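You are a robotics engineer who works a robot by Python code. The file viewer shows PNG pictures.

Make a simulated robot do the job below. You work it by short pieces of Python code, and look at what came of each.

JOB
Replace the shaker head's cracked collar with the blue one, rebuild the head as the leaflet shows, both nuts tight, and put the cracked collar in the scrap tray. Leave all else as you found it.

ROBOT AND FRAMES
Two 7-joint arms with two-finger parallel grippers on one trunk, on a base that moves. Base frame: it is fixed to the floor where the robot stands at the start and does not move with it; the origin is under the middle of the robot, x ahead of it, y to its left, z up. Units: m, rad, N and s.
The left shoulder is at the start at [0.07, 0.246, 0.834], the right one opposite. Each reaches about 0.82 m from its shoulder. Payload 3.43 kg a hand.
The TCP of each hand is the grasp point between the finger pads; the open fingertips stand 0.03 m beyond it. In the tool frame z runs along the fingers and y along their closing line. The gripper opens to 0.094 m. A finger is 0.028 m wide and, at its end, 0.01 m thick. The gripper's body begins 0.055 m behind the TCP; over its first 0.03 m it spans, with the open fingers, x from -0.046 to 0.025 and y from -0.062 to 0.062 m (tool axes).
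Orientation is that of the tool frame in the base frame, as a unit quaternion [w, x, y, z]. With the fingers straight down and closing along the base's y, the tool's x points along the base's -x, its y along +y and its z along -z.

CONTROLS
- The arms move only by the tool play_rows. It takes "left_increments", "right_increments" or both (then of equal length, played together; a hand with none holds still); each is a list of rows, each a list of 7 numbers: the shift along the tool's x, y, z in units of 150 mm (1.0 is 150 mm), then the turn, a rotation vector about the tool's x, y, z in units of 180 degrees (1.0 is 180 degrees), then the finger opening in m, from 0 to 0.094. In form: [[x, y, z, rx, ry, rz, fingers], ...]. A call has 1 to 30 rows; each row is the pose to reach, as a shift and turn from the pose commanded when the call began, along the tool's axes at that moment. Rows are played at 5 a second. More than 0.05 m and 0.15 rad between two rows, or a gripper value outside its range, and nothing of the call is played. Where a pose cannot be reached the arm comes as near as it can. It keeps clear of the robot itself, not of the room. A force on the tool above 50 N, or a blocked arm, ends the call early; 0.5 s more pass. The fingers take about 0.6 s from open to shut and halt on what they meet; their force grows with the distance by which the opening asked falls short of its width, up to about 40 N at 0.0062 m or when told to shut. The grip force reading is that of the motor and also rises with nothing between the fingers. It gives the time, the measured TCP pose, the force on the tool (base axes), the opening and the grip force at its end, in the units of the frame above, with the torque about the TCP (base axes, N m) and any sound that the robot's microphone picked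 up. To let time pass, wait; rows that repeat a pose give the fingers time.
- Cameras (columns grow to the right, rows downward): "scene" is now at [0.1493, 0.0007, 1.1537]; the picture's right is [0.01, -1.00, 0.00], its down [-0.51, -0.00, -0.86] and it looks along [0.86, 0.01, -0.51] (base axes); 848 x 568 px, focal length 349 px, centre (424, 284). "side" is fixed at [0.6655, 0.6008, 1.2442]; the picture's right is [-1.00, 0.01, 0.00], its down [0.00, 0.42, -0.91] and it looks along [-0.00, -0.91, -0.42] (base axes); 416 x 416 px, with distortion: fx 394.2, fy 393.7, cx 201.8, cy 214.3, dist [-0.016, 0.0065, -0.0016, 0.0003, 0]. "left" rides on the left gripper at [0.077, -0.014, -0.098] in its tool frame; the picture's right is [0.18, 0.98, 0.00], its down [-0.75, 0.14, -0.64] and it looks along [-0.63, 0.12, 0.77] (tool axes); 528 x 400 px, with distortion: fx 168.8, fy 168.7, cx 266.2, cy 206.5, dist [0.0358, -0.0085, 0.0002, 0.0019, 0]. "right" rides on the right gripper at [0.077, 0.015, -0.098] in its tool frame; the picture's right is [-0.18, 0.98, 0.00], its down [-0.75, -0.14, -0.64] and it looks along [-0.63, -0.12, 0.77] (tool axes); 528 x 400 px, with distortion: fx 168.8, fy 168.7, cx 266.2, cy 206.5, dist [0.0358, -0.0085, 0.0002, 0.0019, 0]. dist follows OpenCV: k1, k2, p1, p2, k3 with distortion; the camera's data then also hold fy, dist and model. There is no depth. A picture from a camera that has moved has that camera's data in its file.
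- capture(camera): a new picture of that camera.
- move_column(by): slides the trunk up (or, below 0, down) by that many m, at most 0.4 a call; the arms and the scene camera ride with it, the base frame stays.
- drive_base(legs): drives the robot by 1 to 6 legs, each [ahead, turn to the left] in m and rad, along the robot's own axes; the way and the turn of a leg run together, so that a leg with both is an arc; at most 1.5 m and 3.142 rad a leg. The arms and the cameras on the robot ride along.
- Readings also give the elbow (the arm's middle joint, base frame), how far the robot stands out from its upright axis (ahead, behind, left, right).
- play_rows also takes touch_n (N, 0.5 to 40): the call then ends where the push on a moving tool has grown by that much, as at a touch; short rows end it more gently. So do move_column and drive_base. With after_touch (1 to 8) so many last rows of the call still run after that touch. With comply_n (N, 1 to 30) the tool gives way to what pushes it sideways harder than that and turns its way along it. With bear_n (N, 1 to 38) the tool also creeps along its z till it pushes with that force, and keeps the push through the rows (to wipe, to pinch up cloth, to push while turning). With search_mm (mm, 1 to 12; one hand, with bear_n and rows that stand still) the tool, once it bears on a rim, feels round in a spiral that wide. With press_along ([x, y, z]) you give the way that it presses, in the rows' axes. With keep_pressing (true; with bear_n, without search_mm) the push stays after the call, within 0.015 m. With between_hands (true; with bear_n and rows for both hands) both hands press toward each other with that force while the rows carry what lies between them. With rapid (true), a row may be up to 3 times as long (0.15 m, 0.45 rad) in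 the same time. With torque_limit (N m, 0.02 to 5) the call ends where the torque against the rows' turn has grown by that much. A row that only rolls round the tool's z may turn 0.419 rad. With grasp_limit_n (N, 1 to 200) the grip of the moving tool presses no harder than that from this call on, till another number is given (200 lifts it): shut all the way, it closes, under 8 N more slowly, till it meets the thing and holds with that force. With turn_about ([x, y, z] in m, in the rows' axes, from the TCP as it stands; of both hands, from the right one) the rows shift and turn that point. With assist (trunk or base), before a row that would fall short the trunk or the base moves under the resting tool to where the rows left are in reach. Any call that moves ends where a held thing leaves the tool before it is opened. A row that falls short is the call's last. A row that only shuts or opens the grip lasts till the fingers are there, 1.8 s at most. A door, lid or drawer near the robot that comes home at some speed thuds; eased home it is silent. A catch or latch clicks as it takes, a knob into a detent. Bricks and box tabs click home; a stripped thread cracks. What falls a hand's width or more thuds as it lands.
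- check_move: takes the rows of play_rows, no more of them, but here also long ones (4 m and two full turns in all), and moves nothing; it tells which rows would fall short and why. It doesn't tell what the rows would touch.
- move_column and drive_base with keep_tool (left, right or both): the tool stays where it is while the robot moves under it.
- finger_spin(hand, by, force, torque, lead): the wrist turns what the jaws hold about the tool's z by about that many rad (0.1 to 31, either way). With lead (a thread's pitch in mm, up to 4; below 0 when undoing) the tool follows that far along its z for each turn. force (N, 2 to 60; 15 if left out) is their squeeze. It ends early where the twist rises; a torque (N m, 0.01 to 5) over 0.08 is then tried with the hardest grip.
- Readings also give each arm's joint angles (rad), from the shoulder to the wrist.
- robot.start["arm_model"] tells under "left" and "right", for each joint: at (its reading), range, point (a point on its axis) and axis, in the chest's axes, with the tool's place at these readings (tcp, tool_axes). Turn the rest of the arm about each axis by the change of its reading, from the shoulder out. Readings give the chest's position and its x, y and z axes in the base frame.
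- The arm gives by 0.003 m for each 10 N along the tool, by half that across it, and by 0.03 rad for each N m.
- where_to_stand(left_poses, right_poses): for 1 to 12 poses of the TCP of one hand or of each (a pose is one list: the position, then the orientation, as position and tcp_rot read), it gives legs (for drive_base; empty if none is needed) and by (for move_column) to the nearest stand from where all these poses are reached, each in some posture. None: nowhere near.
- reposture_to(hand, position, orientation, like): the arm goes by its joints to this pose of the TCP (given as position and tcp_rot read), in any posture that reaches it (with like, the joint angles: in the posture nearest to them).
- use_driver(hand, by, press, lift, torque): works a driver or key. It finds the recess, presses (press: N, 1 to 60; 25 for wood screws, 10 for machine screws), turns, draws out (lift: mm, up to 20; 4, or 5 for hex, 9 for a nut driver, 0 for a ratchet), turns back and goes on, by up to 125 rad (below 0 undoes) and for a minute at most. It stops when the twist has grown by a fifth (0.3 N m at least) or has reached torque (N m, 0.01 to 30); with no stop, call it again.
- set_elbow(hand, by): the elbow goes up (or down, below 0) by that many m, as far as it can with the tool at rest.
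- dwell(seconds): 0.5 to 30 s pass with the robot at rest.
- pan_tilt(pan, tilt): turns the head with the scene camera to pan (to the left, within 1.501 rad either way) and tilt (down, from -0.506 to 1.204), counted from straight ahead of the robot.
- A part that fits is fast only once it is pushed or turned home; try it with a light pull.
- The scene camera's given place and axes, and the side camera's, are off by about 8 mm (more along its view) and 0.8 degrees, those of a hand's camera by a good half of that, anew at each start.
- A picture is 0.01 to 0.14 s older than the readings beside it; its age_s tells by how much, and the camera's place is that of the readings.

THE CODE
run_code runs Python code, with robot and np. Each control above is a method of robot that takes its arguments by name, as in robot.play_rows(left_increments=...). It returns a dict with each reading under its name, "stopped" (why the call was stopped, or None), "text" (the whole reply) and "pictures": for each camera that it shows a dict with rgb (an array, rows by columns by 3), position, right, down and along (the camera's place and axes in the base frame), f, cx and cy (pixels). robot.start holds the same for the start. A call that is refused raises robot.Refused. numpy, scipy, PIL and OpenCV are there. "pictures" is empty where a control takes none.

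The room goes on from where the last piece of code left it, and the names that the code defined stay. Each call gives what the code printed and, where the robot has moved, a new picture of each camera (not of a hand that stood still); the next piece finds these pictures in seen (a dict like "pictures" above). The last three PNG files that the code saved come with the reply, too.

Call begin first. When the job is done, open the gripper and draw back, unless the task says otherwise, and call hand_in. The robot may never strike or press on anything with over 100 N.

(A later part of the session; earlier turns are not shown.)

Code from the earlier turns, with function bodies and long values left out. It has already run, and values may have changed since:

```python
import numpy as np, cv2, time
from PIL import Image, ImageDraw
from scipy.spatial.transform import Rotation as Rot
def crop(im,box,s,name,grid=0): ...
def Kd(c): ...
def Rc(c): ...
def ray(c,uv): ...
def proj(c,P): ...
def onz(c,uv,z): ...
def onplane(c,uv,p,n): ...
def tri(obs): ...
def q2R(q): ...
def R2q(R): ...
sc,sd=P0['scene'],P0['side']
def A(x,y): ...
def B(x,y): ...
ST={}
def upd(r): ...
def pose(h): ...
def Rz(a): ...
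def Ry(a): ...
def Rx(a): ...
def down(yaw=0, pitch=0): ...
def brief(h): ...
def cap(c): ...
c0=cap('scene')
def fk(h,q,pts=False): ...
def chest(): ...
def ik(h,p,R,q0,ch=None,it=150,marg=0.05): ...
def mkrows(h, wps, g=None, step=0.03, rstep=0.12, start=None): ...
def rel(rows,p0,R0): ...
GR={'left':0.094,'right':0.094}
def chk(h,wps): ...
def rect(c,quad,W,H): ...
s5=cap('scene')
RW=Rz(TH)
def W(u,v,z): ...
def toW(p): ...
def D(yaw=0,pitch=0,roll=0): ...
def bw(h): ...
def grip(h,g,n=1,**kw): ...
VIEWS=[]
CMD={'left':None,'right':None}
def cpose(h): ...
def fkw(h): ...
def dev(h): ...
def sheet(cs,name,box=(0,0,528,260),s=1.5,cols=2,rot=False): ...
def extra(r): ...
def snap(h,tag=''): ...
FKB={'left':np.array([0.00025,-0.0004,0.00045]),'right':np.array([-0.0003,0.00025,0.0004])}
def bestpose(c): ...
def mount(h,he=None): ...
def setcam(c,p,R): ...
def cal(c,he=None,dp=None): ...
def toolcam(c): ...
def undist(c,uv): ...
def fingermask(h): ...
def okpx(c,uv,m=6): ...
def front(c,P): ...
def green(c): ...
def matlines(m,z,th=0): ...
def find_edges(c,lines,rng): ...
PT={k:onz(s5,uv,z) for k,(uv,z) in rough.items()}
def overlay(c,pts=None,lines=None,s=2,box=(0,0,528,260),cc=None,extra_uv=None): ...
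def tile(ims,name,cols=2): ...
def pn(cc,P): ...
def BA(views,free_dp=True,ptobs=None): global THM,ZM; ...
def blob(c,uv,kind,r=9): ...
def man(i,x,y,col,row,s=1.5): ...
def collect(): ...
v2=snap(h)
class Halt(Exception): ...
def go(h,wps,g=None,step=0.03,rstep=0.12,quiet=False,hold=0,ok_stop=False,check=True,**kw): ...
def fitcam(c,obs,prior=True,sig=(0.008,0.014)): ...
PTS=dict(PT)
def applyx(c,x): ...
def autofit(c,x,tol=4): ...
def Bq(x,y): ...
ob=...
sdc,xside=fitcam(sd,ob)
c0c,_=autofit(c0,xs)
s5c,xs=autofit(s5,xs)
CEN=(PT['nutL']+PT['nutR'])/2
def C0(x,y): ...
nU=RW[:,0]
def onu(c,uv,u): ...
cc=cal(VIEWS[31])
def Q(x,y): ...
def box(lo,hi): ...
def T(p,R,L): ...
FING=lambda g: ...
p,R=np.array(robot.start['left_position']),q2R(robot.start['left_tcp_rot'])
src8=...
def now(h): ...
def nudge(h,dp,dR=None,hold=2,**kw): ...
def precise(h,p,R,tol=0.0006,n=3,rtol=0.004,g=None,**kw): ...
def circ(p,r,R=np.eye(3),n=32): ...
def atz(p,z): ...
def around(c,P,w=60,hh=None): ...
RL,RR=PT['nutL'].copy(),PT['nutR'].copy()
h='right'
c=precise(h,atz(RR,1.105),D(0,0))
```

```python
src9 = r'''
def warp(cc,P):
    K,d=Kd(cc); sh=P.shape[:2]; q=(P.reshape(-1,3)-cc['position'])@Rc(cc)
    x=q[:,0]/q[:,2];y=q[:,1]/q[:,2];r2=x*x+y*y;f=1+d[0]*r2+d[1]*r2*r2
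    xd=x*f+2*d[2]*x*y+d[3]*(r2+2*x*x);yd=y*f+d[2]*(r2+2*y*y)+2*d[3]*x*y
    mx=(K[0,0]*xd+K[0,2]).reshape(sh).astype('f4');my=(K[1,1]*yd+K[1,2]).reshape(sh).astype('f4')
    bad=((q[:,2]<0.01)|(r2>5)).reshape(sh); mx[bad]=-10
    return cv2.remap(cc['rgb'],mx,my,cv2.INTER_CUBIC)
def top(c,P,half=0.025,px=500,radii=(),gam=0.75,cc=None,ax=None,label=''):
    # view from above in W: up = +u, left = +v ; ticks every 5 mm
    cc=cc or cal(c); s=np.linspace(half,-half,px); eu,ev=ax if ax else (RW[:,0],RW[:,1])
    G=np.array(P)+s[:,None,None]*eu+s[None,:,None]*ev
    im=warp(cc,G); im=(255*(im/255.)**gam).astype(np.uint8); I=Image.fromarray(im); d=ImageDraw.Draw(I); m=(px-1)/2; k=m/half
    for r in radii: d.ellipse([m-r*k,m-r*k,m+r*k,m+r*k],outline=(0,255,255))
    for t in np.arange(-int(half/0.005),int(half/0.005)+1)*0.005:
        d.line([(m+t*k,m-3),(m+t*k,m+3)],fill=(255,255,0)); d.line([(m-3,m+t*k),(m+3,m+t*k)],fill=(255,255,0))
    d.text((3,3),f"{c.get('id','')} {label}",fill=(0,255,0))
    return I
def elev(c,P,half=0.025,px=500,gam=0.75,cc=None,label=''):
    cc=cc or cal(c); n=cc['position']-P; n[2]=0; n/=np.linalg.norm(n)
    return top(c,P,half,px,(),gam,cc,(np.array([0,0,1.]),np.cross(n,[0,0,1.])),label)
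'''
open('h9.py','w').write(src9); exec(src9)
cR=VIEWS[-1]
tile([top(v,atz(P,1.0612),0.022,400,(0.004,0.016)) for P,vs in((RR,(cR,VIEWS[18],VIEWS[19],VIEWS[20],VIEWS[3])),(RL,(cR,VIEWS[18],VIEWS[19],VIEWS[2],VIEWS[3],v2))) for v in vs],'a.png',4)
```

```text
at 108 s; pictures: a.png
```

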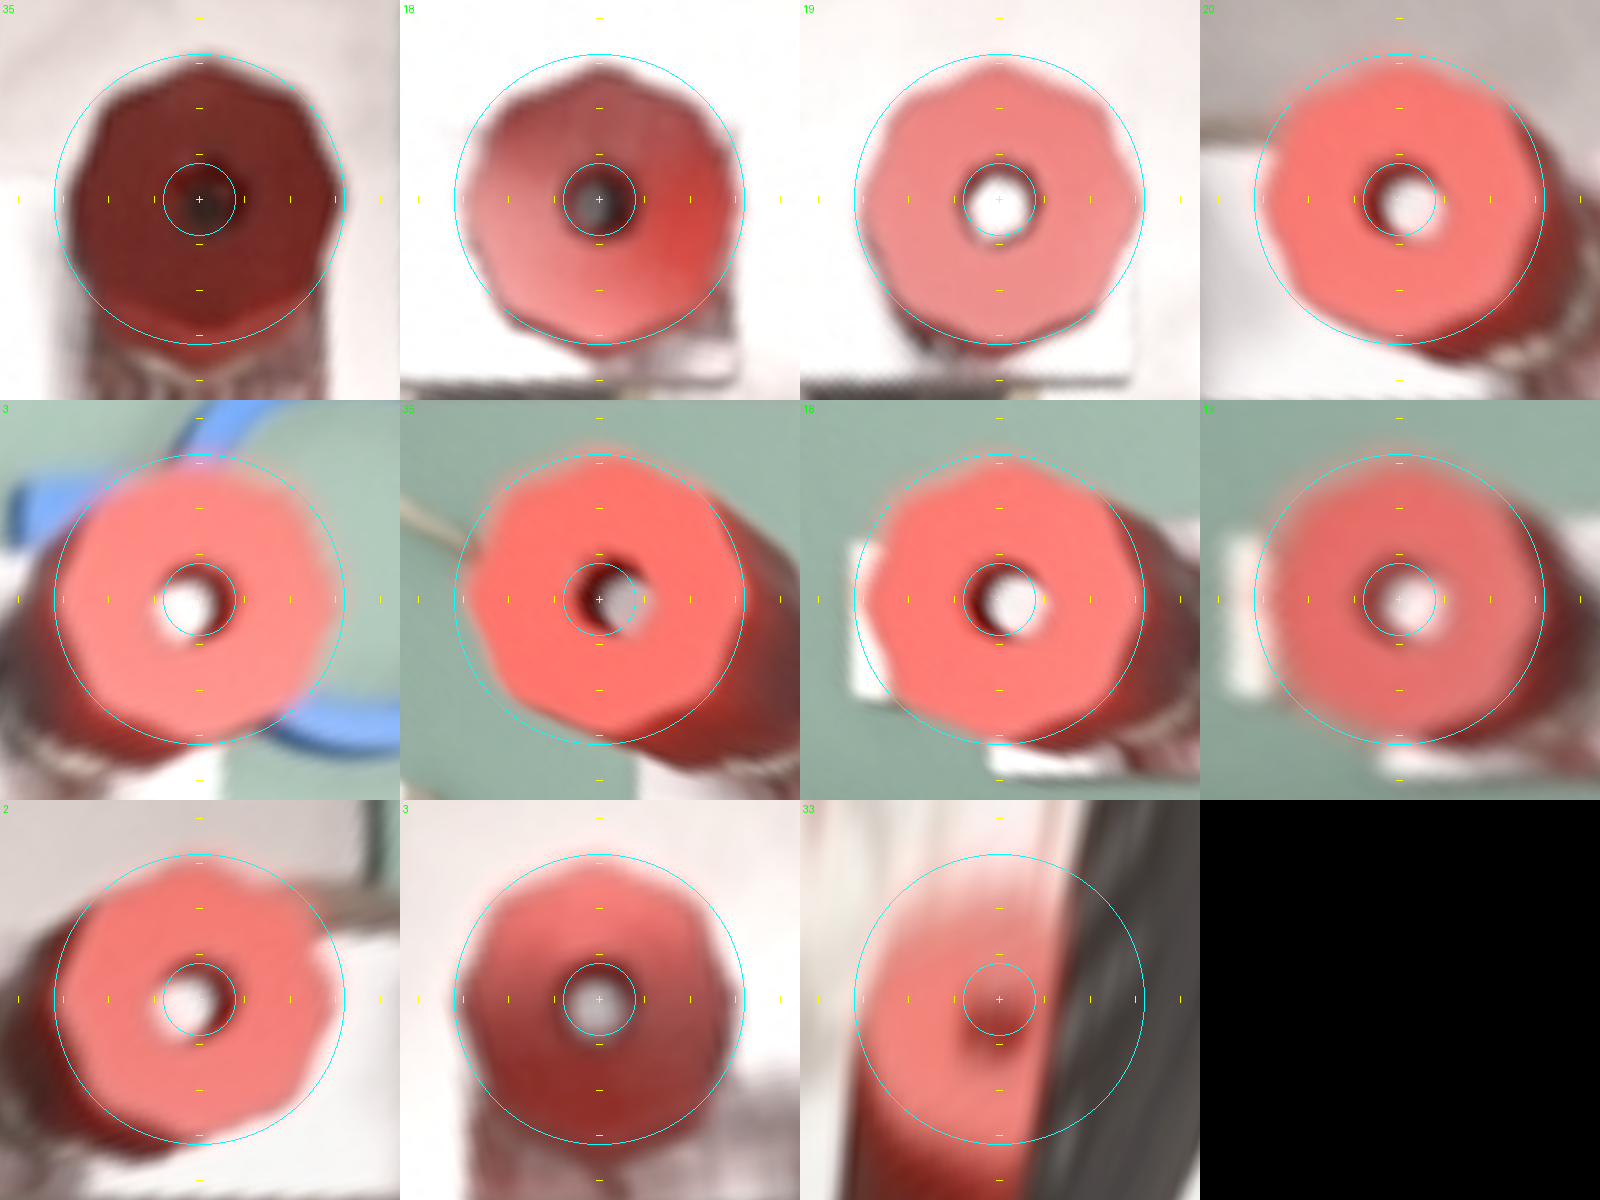

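```python
h='right'
RR=W(0.0016,-0.0710,1.0605); RL=W(0.0009,0.0723,1.0605)
go(h,(atz(RR,1.10),D(-22.5,0)),g=0.040,quiet=True)
c=precise(h,atz(RR,1.074),D(-22.5,0),step=0.01)
r=upd(robot.finger_spin(hand=h,by=-6.28,force=20,torque=1.5,lead=-1.25)); CMD[h]=None; print(r['text']); bw(h)
GR[h]=ST[h+'_finger_gap']
c=snap(h); cs_=snap('side')
tile([overlay(c,[RR],[circ(RR,0.015)],5,around(c,RR,70)),crop(cs_,(170,100,250,190),8,None)],'a.png')
```

```text
right at [ 0.0023 -0.0708  1.0724] err mm [ 0.7  0.2 -1.6] mrad [ 7.1  0.1 -1.5] F [-0.   0.1 -0.8]
time: 134.3
left_position: [0.7044, 0.2769, 1.2019]
left_tcp_rot: [-0.002, 0.083, 0.997, -0.002]
left_ft_force: [0.3, -0.8, 1.1]
left_mean force: [0.17, 0.36, 0.27]
left_moment: [-0.01, -0.03, -0.01]
left_finger_gap: 0.0939
left_grasp_force: 0.0
left_joint angles: [2.705, 0.963, 0.901, 1.71, -0.117, -2.295, 1.452]
left_elbow: [0.4603, 0.4846, 1.2967]
right_position: [0.6474, -0.0903, 1.0742]
right_tcp_rot: [-0.002, 0.961, -0.276, 0.002]
right_ft_force: [-0.7, -0.9, -0.5]
right_mean force: [0.06, -0.05, 0.1]
right_moment: [-0.03, -0.01, -0.02]
right_finger_gap: 0.0475
right_grasp_force: 0.0
right_joint angles: [2.215, 0.51, 1.232, 1.803, -0.49, -1.752, -1.044]
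right_elbow: [0.4465, -0.3613, 1.2864]
trunk travel left (down, up): [-0.714, 0.126]
robot x, y, heading: [0.2214, 0.0518, -0.163]
stands out: [0.537, 0.272, 0.549, 0.433]
chest position: [0.22, 0.0476, 1.1338]
chest axes: [[0.9859, -0.1672, -0.0001], [0.1672, 0.9859, -0.0001], [0.0002, 0.0001, 1.0]]
head pan, tilt: [0.0, 0.902]
fingers rolled: -6.283
strokes: 3
right W [ 0.002  -0.0709  1.0742] x [ 0.923 -0.385  0.003] z [ 0.004  0.004 -1.   ] F [-0.5 -1.  -0.5] M [-0.03 -0.01 -0.02] gap 0.0475 gf 0.0 | stop: None
at 134 s; pictures: scene, right, side, a.png
```

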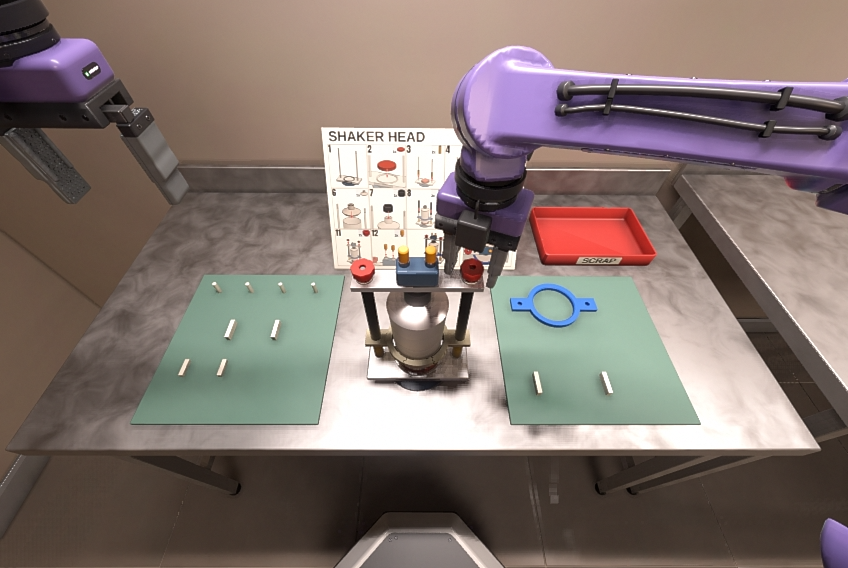

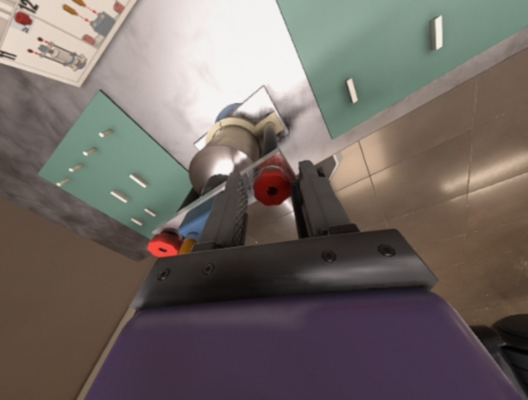

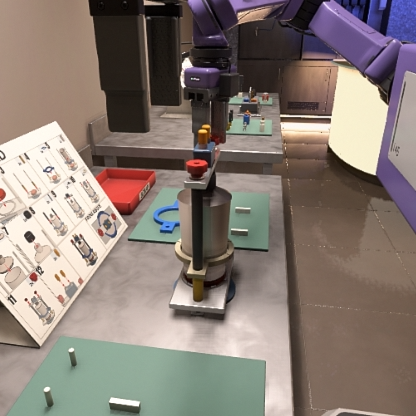

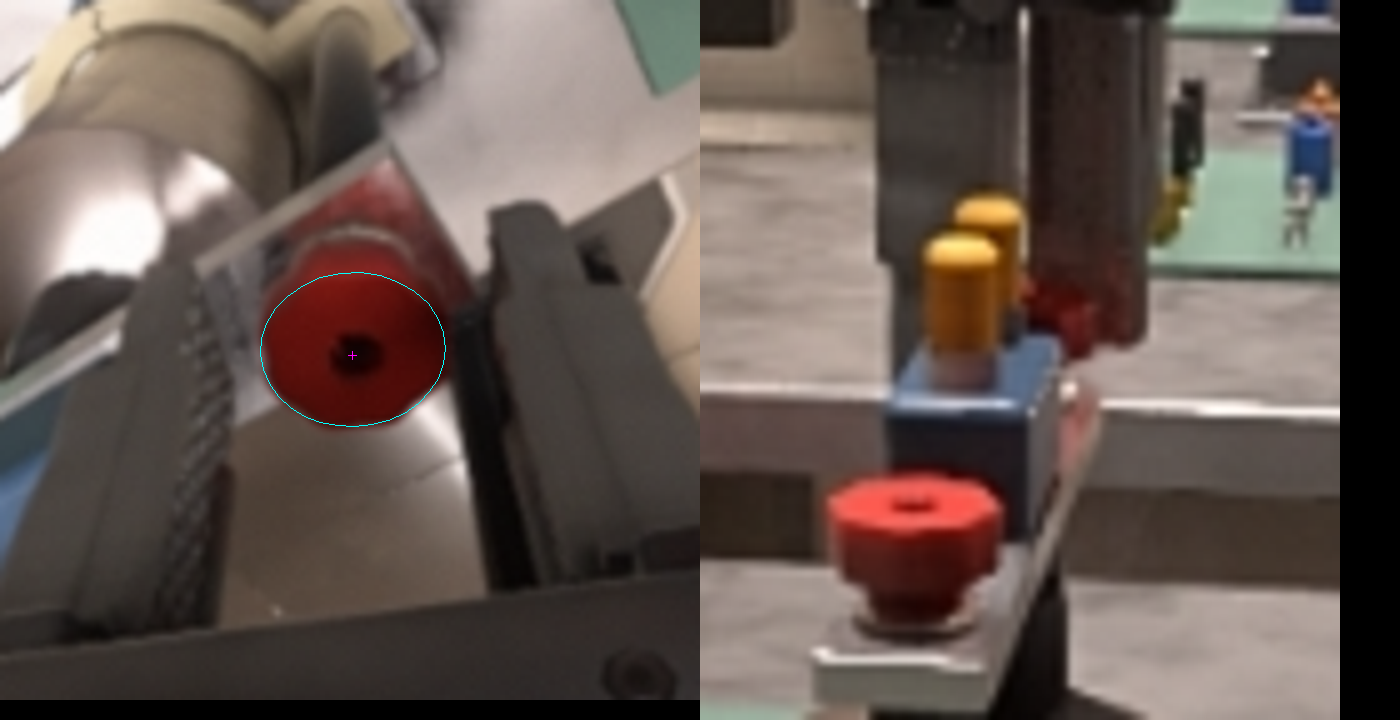

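```python
def spin(h,by,lead,force=20,torque=None):
    kw=dict(hand=h,by=by,force=force,lead=lead)
    if torque: kw['torque']=torque
    r=upd(robot.finger_spin(**kw)); CMD[h]=None; extra(r); bw(h); print('   q',ST[h+'_joint angles'],'t',ST['time'])
    GR[h]=ST[h+'_finger_gap'] if ST[h+'_grasp_force']<2 else 0.0
    return r
r=spin(h,-18.85,-1.25,torque=1.5)
c=snap(h); cs_=snap('scene'); cs_c=applyx(cs_,xs)
tile([top(c,atz(RR,z),0.022,400,(0.004,0.015),gam=0.6,label=str(z)) for z in(1.0605,1.0655,1.0685)]+[elev(cs_,atz(P,1.05),0.03,400,cc=cs_c) for P in(RL,RR)],'a.png',3)
```

```text
>> fingers rolled: -15.01 | strokes: 6
right W [ 0.0032 -0.0716  1.0779] x [-0.461  0.887  0.   ] z [-0.003 -0.001 -1.   ] F [0.  0.4 0.3] M [-0.01 -0.01  0.02] gap 0.0475 gf 0.0 | stop: None
   q [1.658, 0.524, 1.84, 1.799, -0.539, -2.36, -3.007] t 196.7
at 197 s; pictures: scene, right, side, a.png
```

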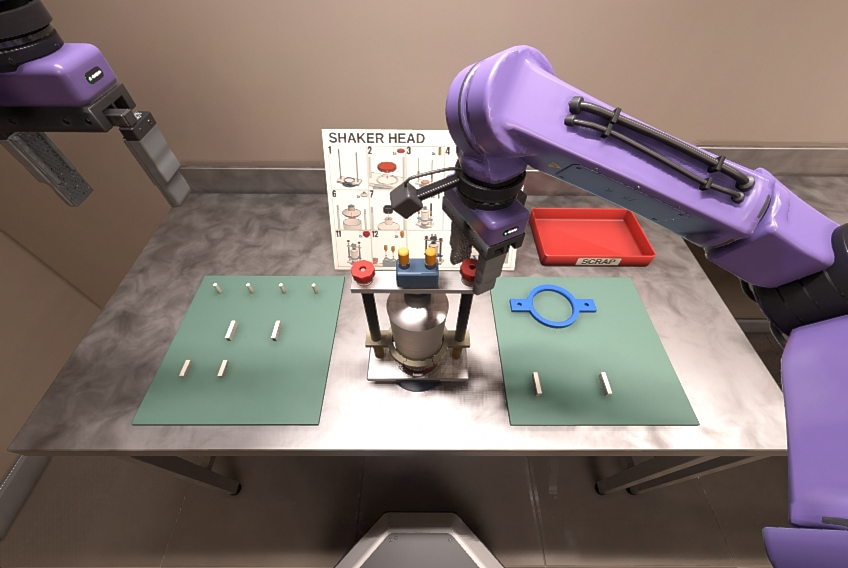

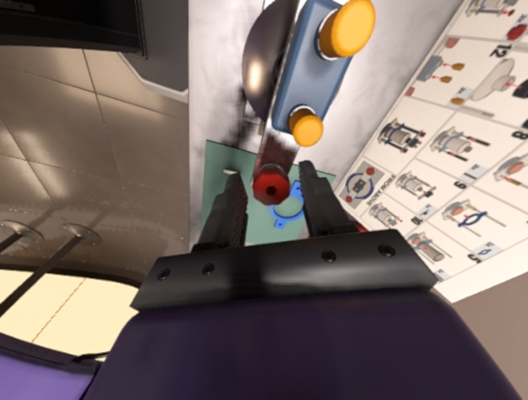

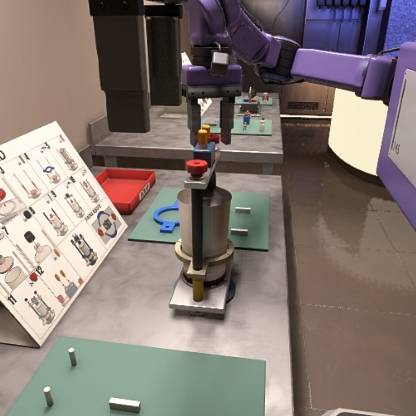

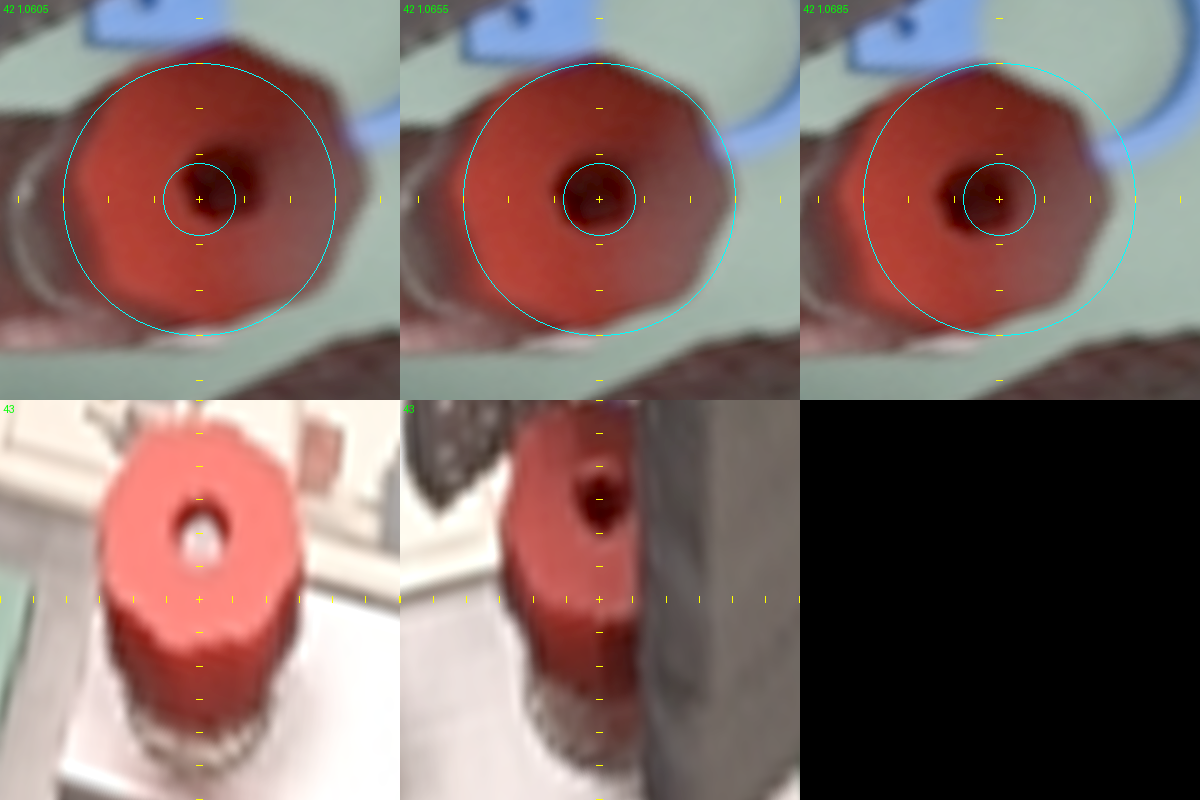

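```python
def yaw_of(h):
    R=RW.T@cpose(h)[1]; return np.degrees(np.arctan2(-R[1,0],-R[0,0]))
def unwrapped_yaw(h):
    y=yaw_of(h); q=ST[h+'_joint angles']
    est=np.degrees(1.55-q[6]) if h=='right' else np.degrees(q[6]-1.55)
    return y+360*np.round((est-y)/360)
def rewind(h,P,z,yaw,g=0.040):
    y0=unwrapped_yaw(h); n=max(1,int(np.ceil(abs(yaw-y0)/60)))
    go(h,(cpose(h)[0],None),g=g,hold=2,quiet=True,check=False)
    go(h,[(atz(P,z),D(y0+(yaw-y0)*(i+1)/n)) for i in range(n)],g=g,rstep=0.14,hold=2,quiet=True)
    return precise(h,atz(P,z),D(yaw),n=2)
print(unwrapped_yaw(h))
turned={'right':21.29,'left':0}
def zspin(h): return 1.0735+turned[h]/(2*np.pi)*0.00125
c=rewind(h,RR,zspin(h),-67.5); dev(h)
r=spin(h,-18.85,-1.25)
print(r.keys())
```

```text
297.4716518297833
Traceback (most recent call last):
  File "code26", line 16, in <module>
    c=rewind(h,RR,zspin(h),-67.5); dev(h)
  File "code26", line 11, in rewind
    go(h,[(atz(P,z),D(y0+(yaw-y0)*(i+1)/n)) for i in range(n)],g=g,rstep=0.14,hold=2,quiet=True)
    ~~^^^^^^^^^^^^^^^^^^^^^^^^^^^^^^^^^^^^^^^^^^^^^^^^^^^^^^^^^^^^^^^^^^^^^^^^^^^^^^^^^^^^^^^^^^
Halt: right hand would fall short: row 11, 12, 13, 14, 15, 16, 17, 18, 19 (row 11: joint 6, 7 at its end (1 is at the shoulder); short by 0.002 m and 2.513 rad; another posture of the arm reaches the last pose; with assist the robot looks for a place from which the rows are in reach)
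at 198 s; pictures: scene, right, side
```

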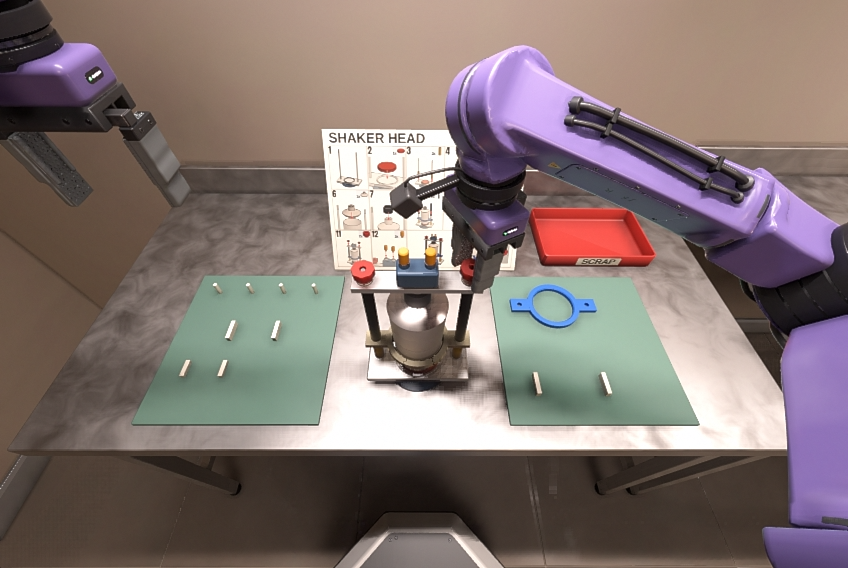

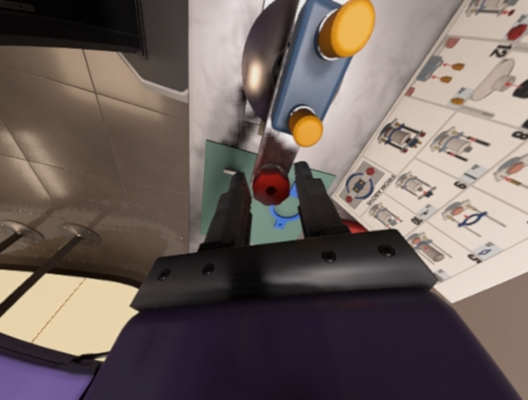

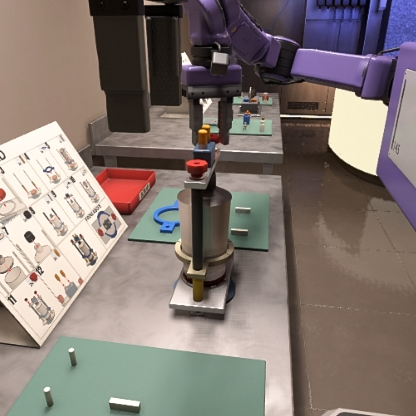

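```python
def rewind(h,P,z,yaw,g=0.040):
    y0=unwrapped_yaw(h); n=max(1,int(np.ceil(abs(yaw-y0)/125)))
    go(h,(cpose(h)[0],None),g=g,hold=2,quiet=True,check=False)
    for i in range(n): go(h,(atz(P,z),D(y0+(yaw-y0)*(i+1)/n)),g=g,rstep=0.14,hold=1,quiet=True)
    return precise(h,atz(P,z),D(yaw),n=2)
c=rewind(h,RR,zspin(h),-67.5); dev(h)
r=spin(h,-18.85,-1.25)
print(r.keys())
```

```text
right at [ 0.0007 -0.0714  1.0772] err mm [-0.9 -0.4 -0.6] mrad [ 2.8 -3.2 -3.5] F [-0.8  0.2 -0.4]
    meas-cmd mm [-1.8  1.5  0.2] mrad [ 3.6 -4.1 -1.9]  fk-cmd [-1.5 -0.1 -0.7] q [ 2.88 -0.1   0.45  1.81  0.31 -1.24  2.  ] elb [-0.27 -0.21  1.41] chest z 1.1352
   >> fingers rolled: -8.57 | strokes: 5 | stopped: it has come off its thread and is still held
right W [ 0.002  -0.0725  1.085 ] x [0.46  0.888 0.003] z [ 0.     0.003 -1.   ] F [ 0.1  0.1 -0.9] M [-0.    0.01 -0.02] gap 0.0304 gf 18.9 | stop: it has come off its thread and is still held
   q [2.15, 0.527, 1.323, 1.792, -0.492, -1.845, -2.464] t 242.7
dict_keys(['stopped', 'text', 'time', 'left_position', 'left_tcp_rot', 'left_ft_force', 'left_moment', 'left_finger_gap', 'left_grasp_force', 'left_joint angles', 'left_elbow', 'right_position', 'right_tcp_rot', 'right_ft_force', 'right_moment', 'right_finger_gap', 'right_grasp_force', 'right_joint angles', 'right_elbow', 'trunk travel left (down, up)', 'robot x, y, heading', 'stands out', 'chest position', 'chest axes', 'head pan, tilt', 'fingers rolled', 'strokes', 'pictures'])
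at 243 s; pictures: scene, right, side
```

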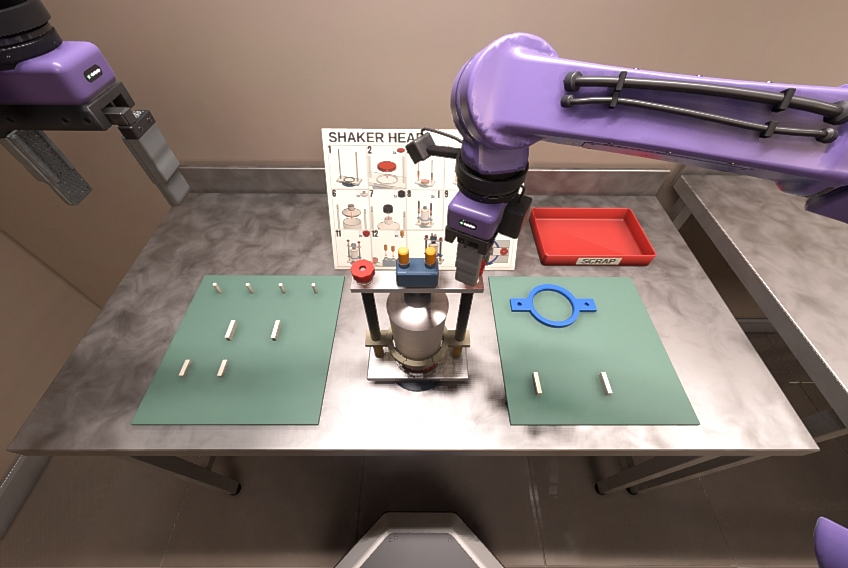

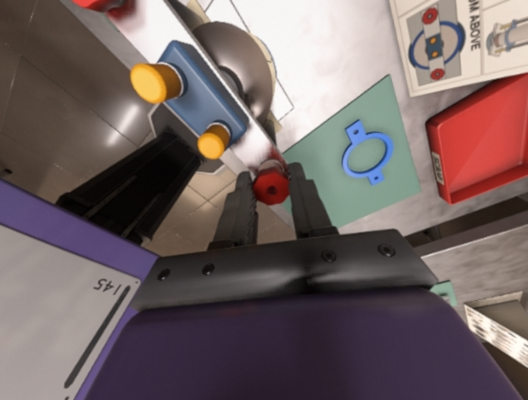

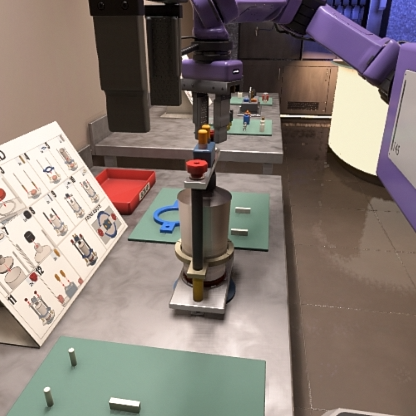

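```python
turned['right']+=8.57
c=snap(h); c['bp']=bestpose(c); NUTR_OFF=c; print(toW(c['bp'][0]))
p,R=now(h); y0=unwrapped_yaw(h); print(y0)
go(h,(atz(RR,1.092)+RW@np.array([0.0002,-0.0005,0]),D(y0)),g=0.0,step=0.003,grasp_limit_n=20,touch_n=8)
go(h,(atz(RR,1.135),D(y0)),g=0.0,step=0.005,touch_n=8)
c=snap(h)
def ttop(c,pt,half=0.022,px=400,radii=(),gam=0.65):
    # tool-frame view on plane z=const: up = -x, left = +y
    return top(c,np.array(pt,float),half,px,radii,gam,toolcam(c),(np.array([-1.,0,0]),np.array([0,1.,0])),label=str(np.round(pt,4)))
cs_=snap('scene')
tile([ttop(c,(0,0,0.013),radii=(0.004,0.015)),ttop(NUTR_OFF,(0,0,0.013),radii=(0.004,0.015)),elev(cs_,atz(RR,1.06),0.04,400,cc=applyx(cs_,xs)),elev(c,atz(RR,1.05),0.03,400)],'a.png',2)
```

```text
[ 0.0021 -0.072   1.0847]
242.63253065397163
right W [ 0.0015 -0.0712  1.0913] x [0.46  0.888 0.004] z [ 0.003  0.002 -1.   ] F [-0.2 -0.2 -0.7] M [ 0.02  0.02 -0.03] gap 0.0304 gf 18.5 | stop: None
    meas-cmd mm [-0.3  0.3 -0.7] mrad [ 2.4 -3.2  0. ]  fk-cmd [-0.8 -0.3 -1.2] q [ 2.16  0.52  1.33  1.78 -0.47 -1.86 -2.46] elb [-0.15 -0.37  1.28] chest z 1.1352
right W [ 0.003  -0.0712  1.1346] x [0.46  0.888 0.003] z [ 0.     0.003 -1.   ] F [0.4 0.3 0.2] M [ 0.02 -0.02  0.02] gap 0.0304 gf 19.3 | stop: None
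    meas-cmd mm [ 1.4 -0.2 -0.4] mrad [ 2.8 -0.4  0. ]  fk-cmd [-0.4  0.6 -2.3] q [ 2.24  0.5   1.33  1.71 -0.35 -1.95 -2.46] elb [-0.16 -0.36  1.3 ] chest z 1.1352
at 246 s; pictures: scene, right, side, a.png
```

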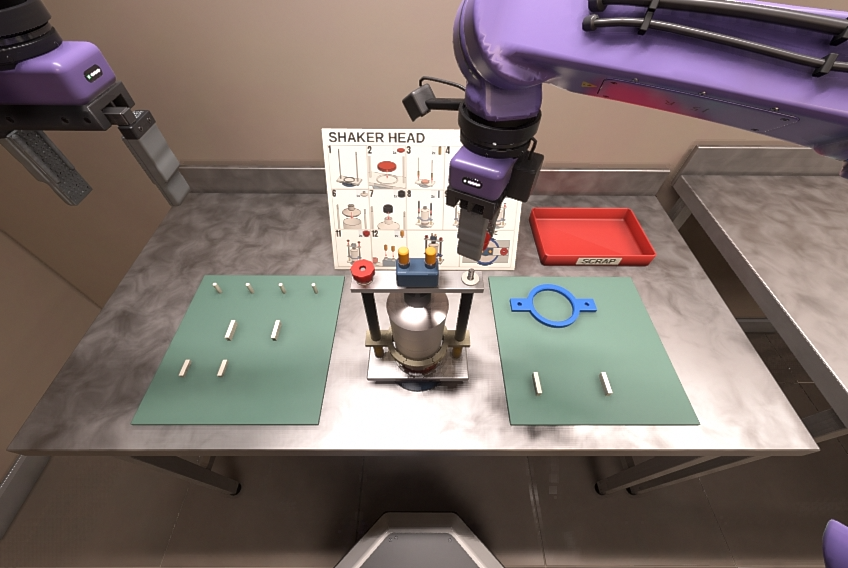

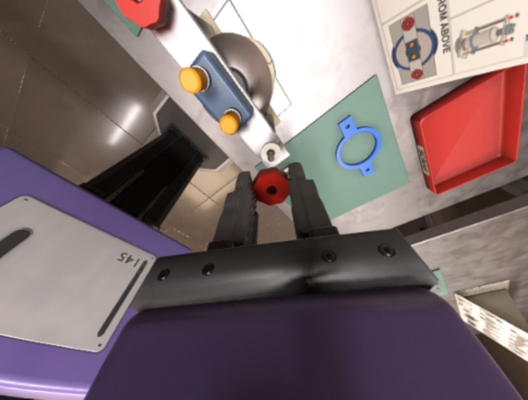

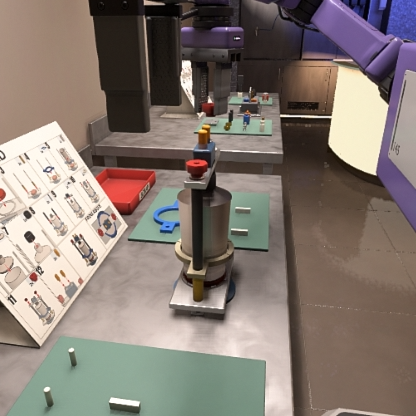

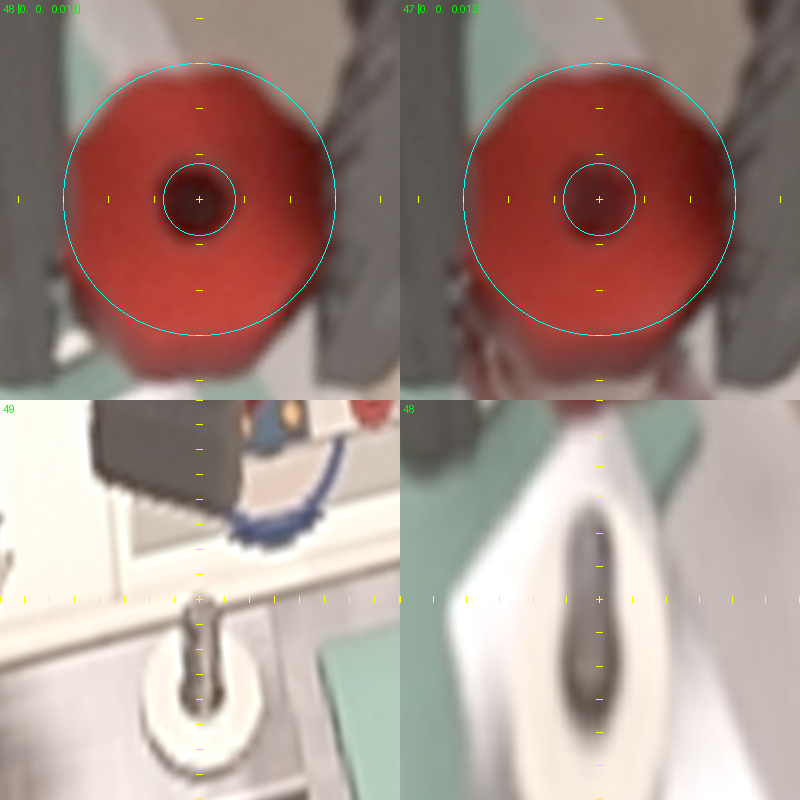

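```python
def turn_to(h,p,yaw,**kw):
    y0=unwrapped_yaw(h); p0=cpose(h)[0]; n=max(1,int(np.ceil(abs(yaw-y0)/125)))
    for i in range(n): go(h,(p0+(p-p0)*(i+1)/n,D(y0+(yaw-y0)*(i+1)/n)),rstep=0.14,quiet=True,**kw)
def touch_down(h,z_end,n=2.5,step=0.001,**kw):
    p,R=cpose(h); r=go(h,(atz(p,z_end),R),step=step,touch_n=n,ok_stop=True,check=False,quiet=True,**kw); bw(h); 
    if r['stopped']: CMD[h]=None
    return r
PARK={}
go(h,(atz(RR,1.16),None),quiet=True)
turn_to(h,W(0.02,-0.30,1.16),0)
PARK['nutR']=W(0.04,-0.43,0.79)
go(h,[(atz(PARK['nutR'],1.0),D(0)),(atz(PARK['nutR'],0.86),D(0))],quiet=True)
c=precise(h,atz(PARK['nutR'],0.834),D(0),step=0.01)
r=touch_down(h,0.818)
```

```text
right at [ 0.0406 -0.4299  0.8338] err mm [ 0.6  0.1 -0.2] mrad [ 2.2 -1.8  5. ] F [-0.9  0.3  0.1]
   >> stopped in row 15 (right hand): the force on the tool changed by as much as was asked; the commanded pose now lies on the row's line, as far along as the tool got
right W [ 0.04   -0.431   0.8231] x [-1.    -0.004 -0.002] z [ 0.002  0.002 -1.   ] F [-0.3 -0.4  0.6] M [-0.04 -0.02 -0.02] gap 0.0304 gf 18.8 | stop: stopped in row 15 (right hand): the force on the tool changed by as much as was asked; the commanded pose now lies on the row's line, as far along as the tool got
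at 263 s; pictures: scene, right, side
```

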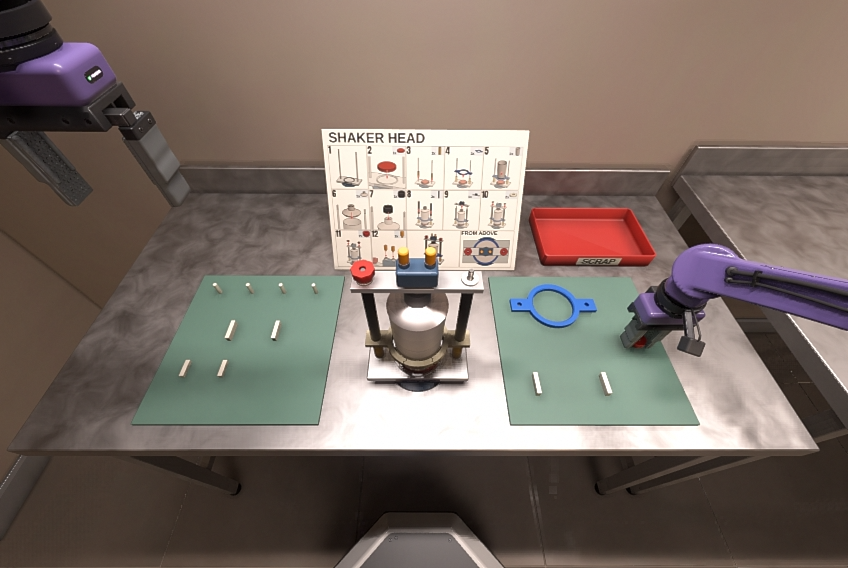

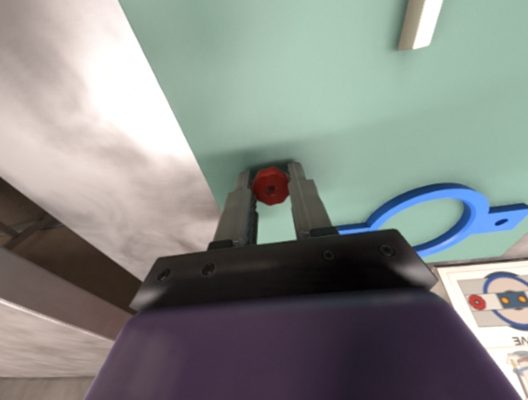

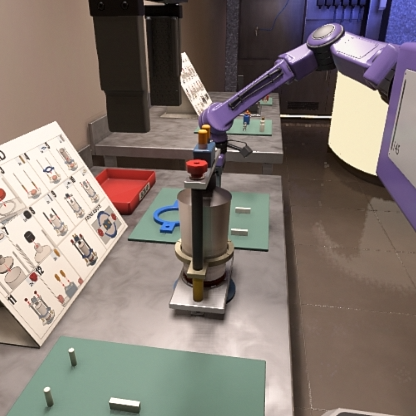

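```python
def bw(h):
    p,R=now(h); Rw=RW.T@R; s=ST.get('stopped')
    print(h,'W',toW(p),'x',Rw[:,0].round(3),'z',Rw[:,2].round(3),'F',(RW.T@np.array(ST[h+'_ft_force'])).round(1),'M',(RW.T@np.array(ST[h+'_moment'])).round(2),'gap',ST[h+'_finger_gap'],'gf',ST[h+'_grasp_force'],'| STOP' if s else '')
def release(h,g,n=4):
    g0=ST[h+'_finger_gap']
    r=upd(robot.play_rows(**{h+'_increments':[[0,0,0,0,0,0,float(min(g,g0+0.004))]]*2+[[0,0,0,0,0,0,float(g)]]*2})); GR[h]=g; extra(r); bw(h); return r
def rise(h,dz,step=0.01,**kw):
    p,R=cpose(h); return go(h,(p+[0,0,dz],R),step=step,quiet=True,**kw)
REC={}
c=snap(h); REC['nutR']=bestpose(c); print(toW(REC['nutR'][0]))
release(h,0.044); c1=snap(h)
rise(h,0.04); c2=snap(h)
PARK['washR']=W(-0.03,-0.43,0.79)
go(h,(atz(PARK['washR'],0.86),D(0)),g=0.03,quiet=True)
c=precise(h,atz(PARK['washR'],0.828),D(0),step=0.01)
r=touch_down(h,0.814); c=snap(h); print(toW(bestpose(c)[0]))
rise(h,0.05)
tile([top(v,atz(PARK['nutR'],0.811),0.025,400,(0.004,0.015)) for v in(c1,c2)],'a.png')
```

```text
[ 0.04   -0.4307  0.8228]
right W [ 0.0402 -0.4285  0.8225] x [-1.    -0.005 -0.001] z [ 0.001  0.001 -1.   ] F [ 0.1 -0.4 -0.8] M [-0.   -0.03  0.03] gap 0.0436 gf 0.0 
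right at [-0.0301 -0.4306  0.8283] err mm [-0.1 -0.6  0.3] mrad [ 1.4  7.  -4.4] F [0.3 0.4 0.1]
   >> stopped in row 13 (right hand): the force on the tool changed by as much as was asked; the commanded pose now lies on the row's line, as far along as the tool got
right W [-0.0297 -0.4292  0.8177] x [-1.     0.003  0.006] z [-0.006 -0.    -1.   ] F [-0.1 -0.  -0.3] M [ 0.01 -0.03 -0.01] gap 0.0295 gf 0.0 | STOP
[-0.0295 -0.4294  0.8177]
at 275 s; pictures: scene, right, side, a.png
```

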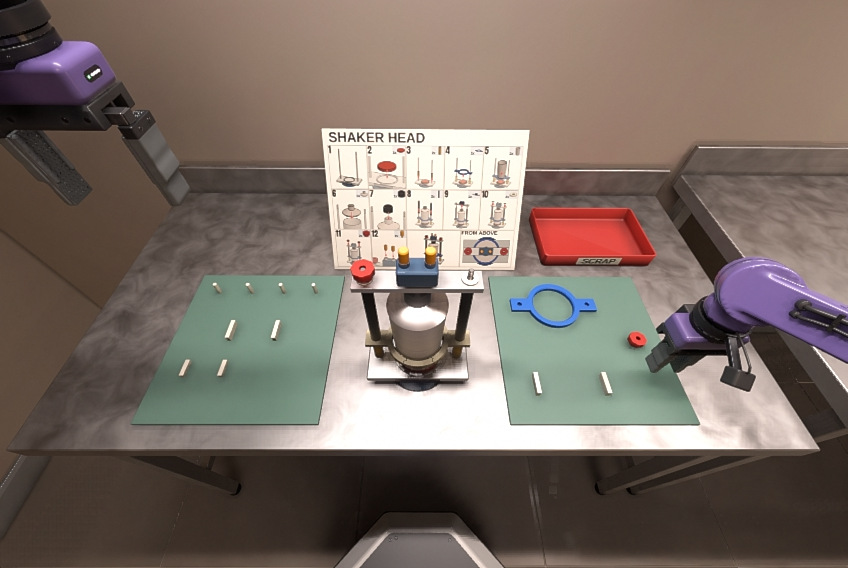

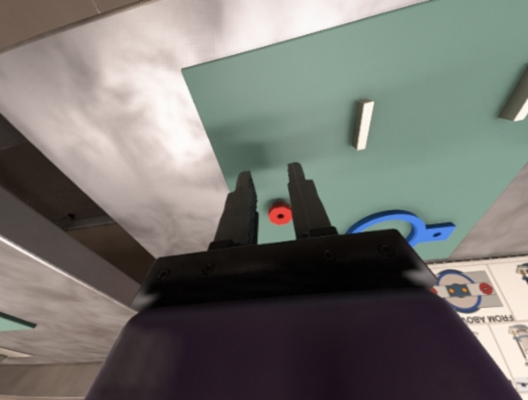

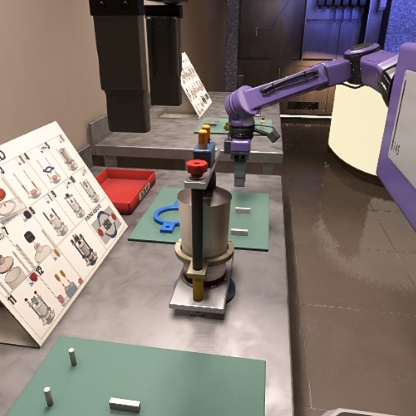

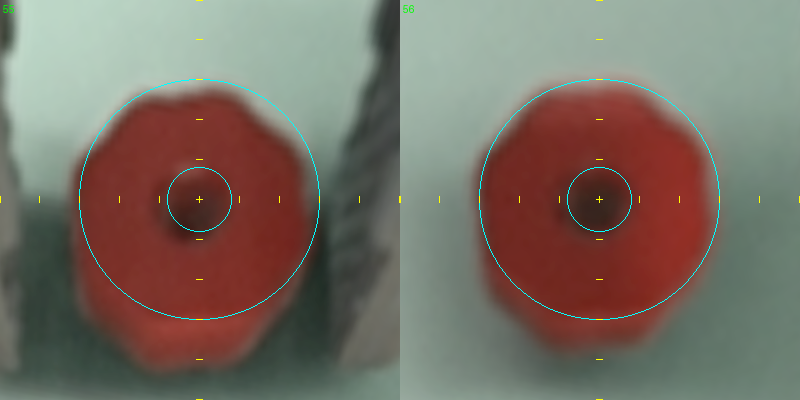

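```python
ZT=0.8177
go('right',[(W(-0.03,-0.40,1.0),D(0)),(W(-0.03,-0.34,1.16),D(0))],quiet=True)
h='left'
go(h,(atz(RL,1.18),D(-22.5,0)),g=0.040,quiet=True)
c=precise(h,atz(RL,1.105),D(-22.5,0))
top(c,RL,0.025,400,(0.004,0.015)).save('a.png')
c=precise(h,atz(RL,1.0735),D(-22.5,0),step=0.01)
r=spin(h,-12.57,-1.25,torque=1.5); turned['left']+=abs(r['fingers rolled'])
```

```text
left at [0.001  0.0725 1.1041] err mm [ 0.1  0.2 -0.9] mrad [-2.4 -1.7 -5.4] F [-0.6  0.6 -1.3]
left at [0.0012 0.0719 1.0738] err mm [ 0.3 -0.4  0.3] mrad [-1.8 -1.6  4.1] F [-0.6 -0.1  0.4]
   >> fingers rolled: -12.566 | strokes: 6
left W [0.0011 0.0738 1.0764] x [-0.92   0.391  0.009] z [-0.009  0.002 -1.   ] F [-0.  -0.6  0.4] M [-0.02  0.01 -0.01] gap 0.0473 gf 0.0 
   q [2.536, 0.382, 0.864, 1.822, -0.295, -1.482, 0.99] t 347.2
at 347 s; pictures: scene, right, left, side, a.png
```

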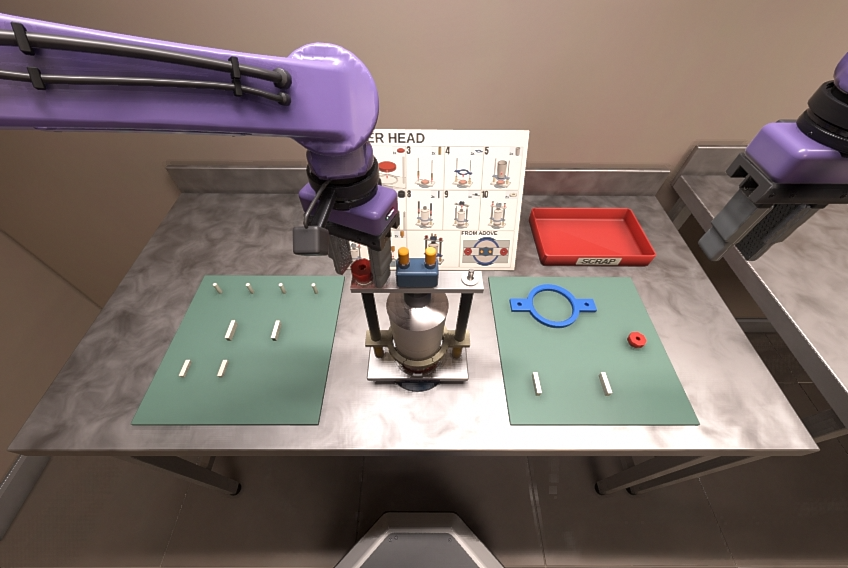

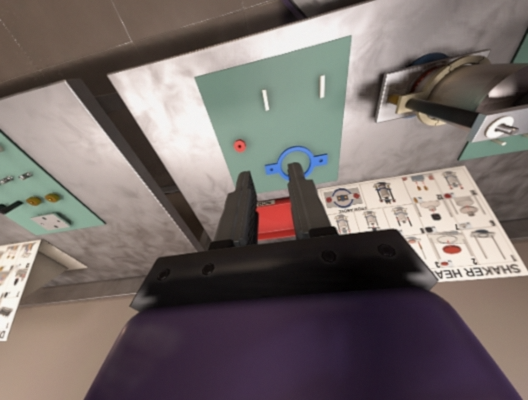

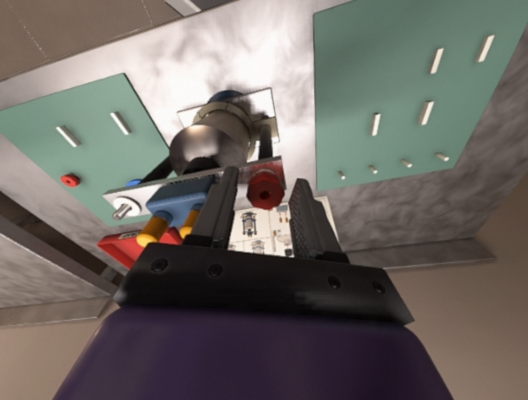

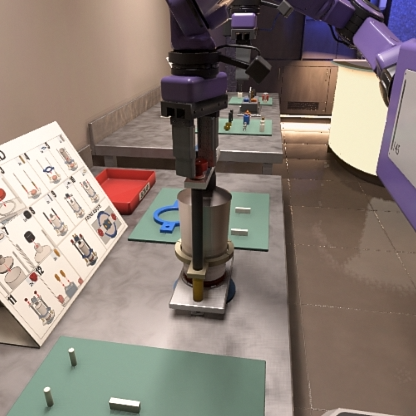

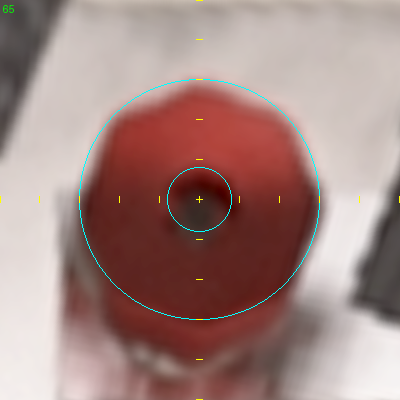

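```python
for i in range(3):
    c=rewind(h,RL,zspin(h),-22.5)
    r=spin(h,-12.57,-1.25); turned['left']+=abs(r['fingers rolled'])
    if r['stopped']: break
print(turned)
```

```text
left at [0.0005 0.0736 1.0757] err mm [-0.4  1.3 -0.3] mrad [-6.8  1.1 -0.9] F [ 0.1 -0.2 -0.2]
   >> fingers rolled: -12.566 | strokes: 6
left W [0.0003 0.0731 1.0777] x [-0.924  0.383  0.005] z [-0.008 -0.006 -1.   ] F [0.  1.1 0.1] M [ 0.    0.   -0.01] gap 0.0474 gf 0.1 
   q [2.663, 0.272, 0.717, 1.827, -0.157, -1.367, 0.831] t 411.4
left at [0.0009 0.0725 1.0796] err mm [0.  0.2 1.1] mrad [ 2.5 -3.3 -1.3] F [-0.5  0.2 -1. ]
   >> fingers rolled: -5.585 | strokes: 3 | stopped: it has come off its thread and is still held
left W [0.0002 0.0735 1.0864] x [ 0.46  -0.888 -0.001] z [-0.003 -0.001 -1.   ] F [ 0.9  0.6 -0.5] M [ 0.04 -0.01  0.  ] gap 0.0303 gf 19.2 | STOP
   q [2.887, -0.049, 0.445, 1.817, 0.281, -1.269, 2.882] t 436.2
{'right': 29.86, 'left': 30.717000000000002}
at 436 s; pictures: scene, left, side
```

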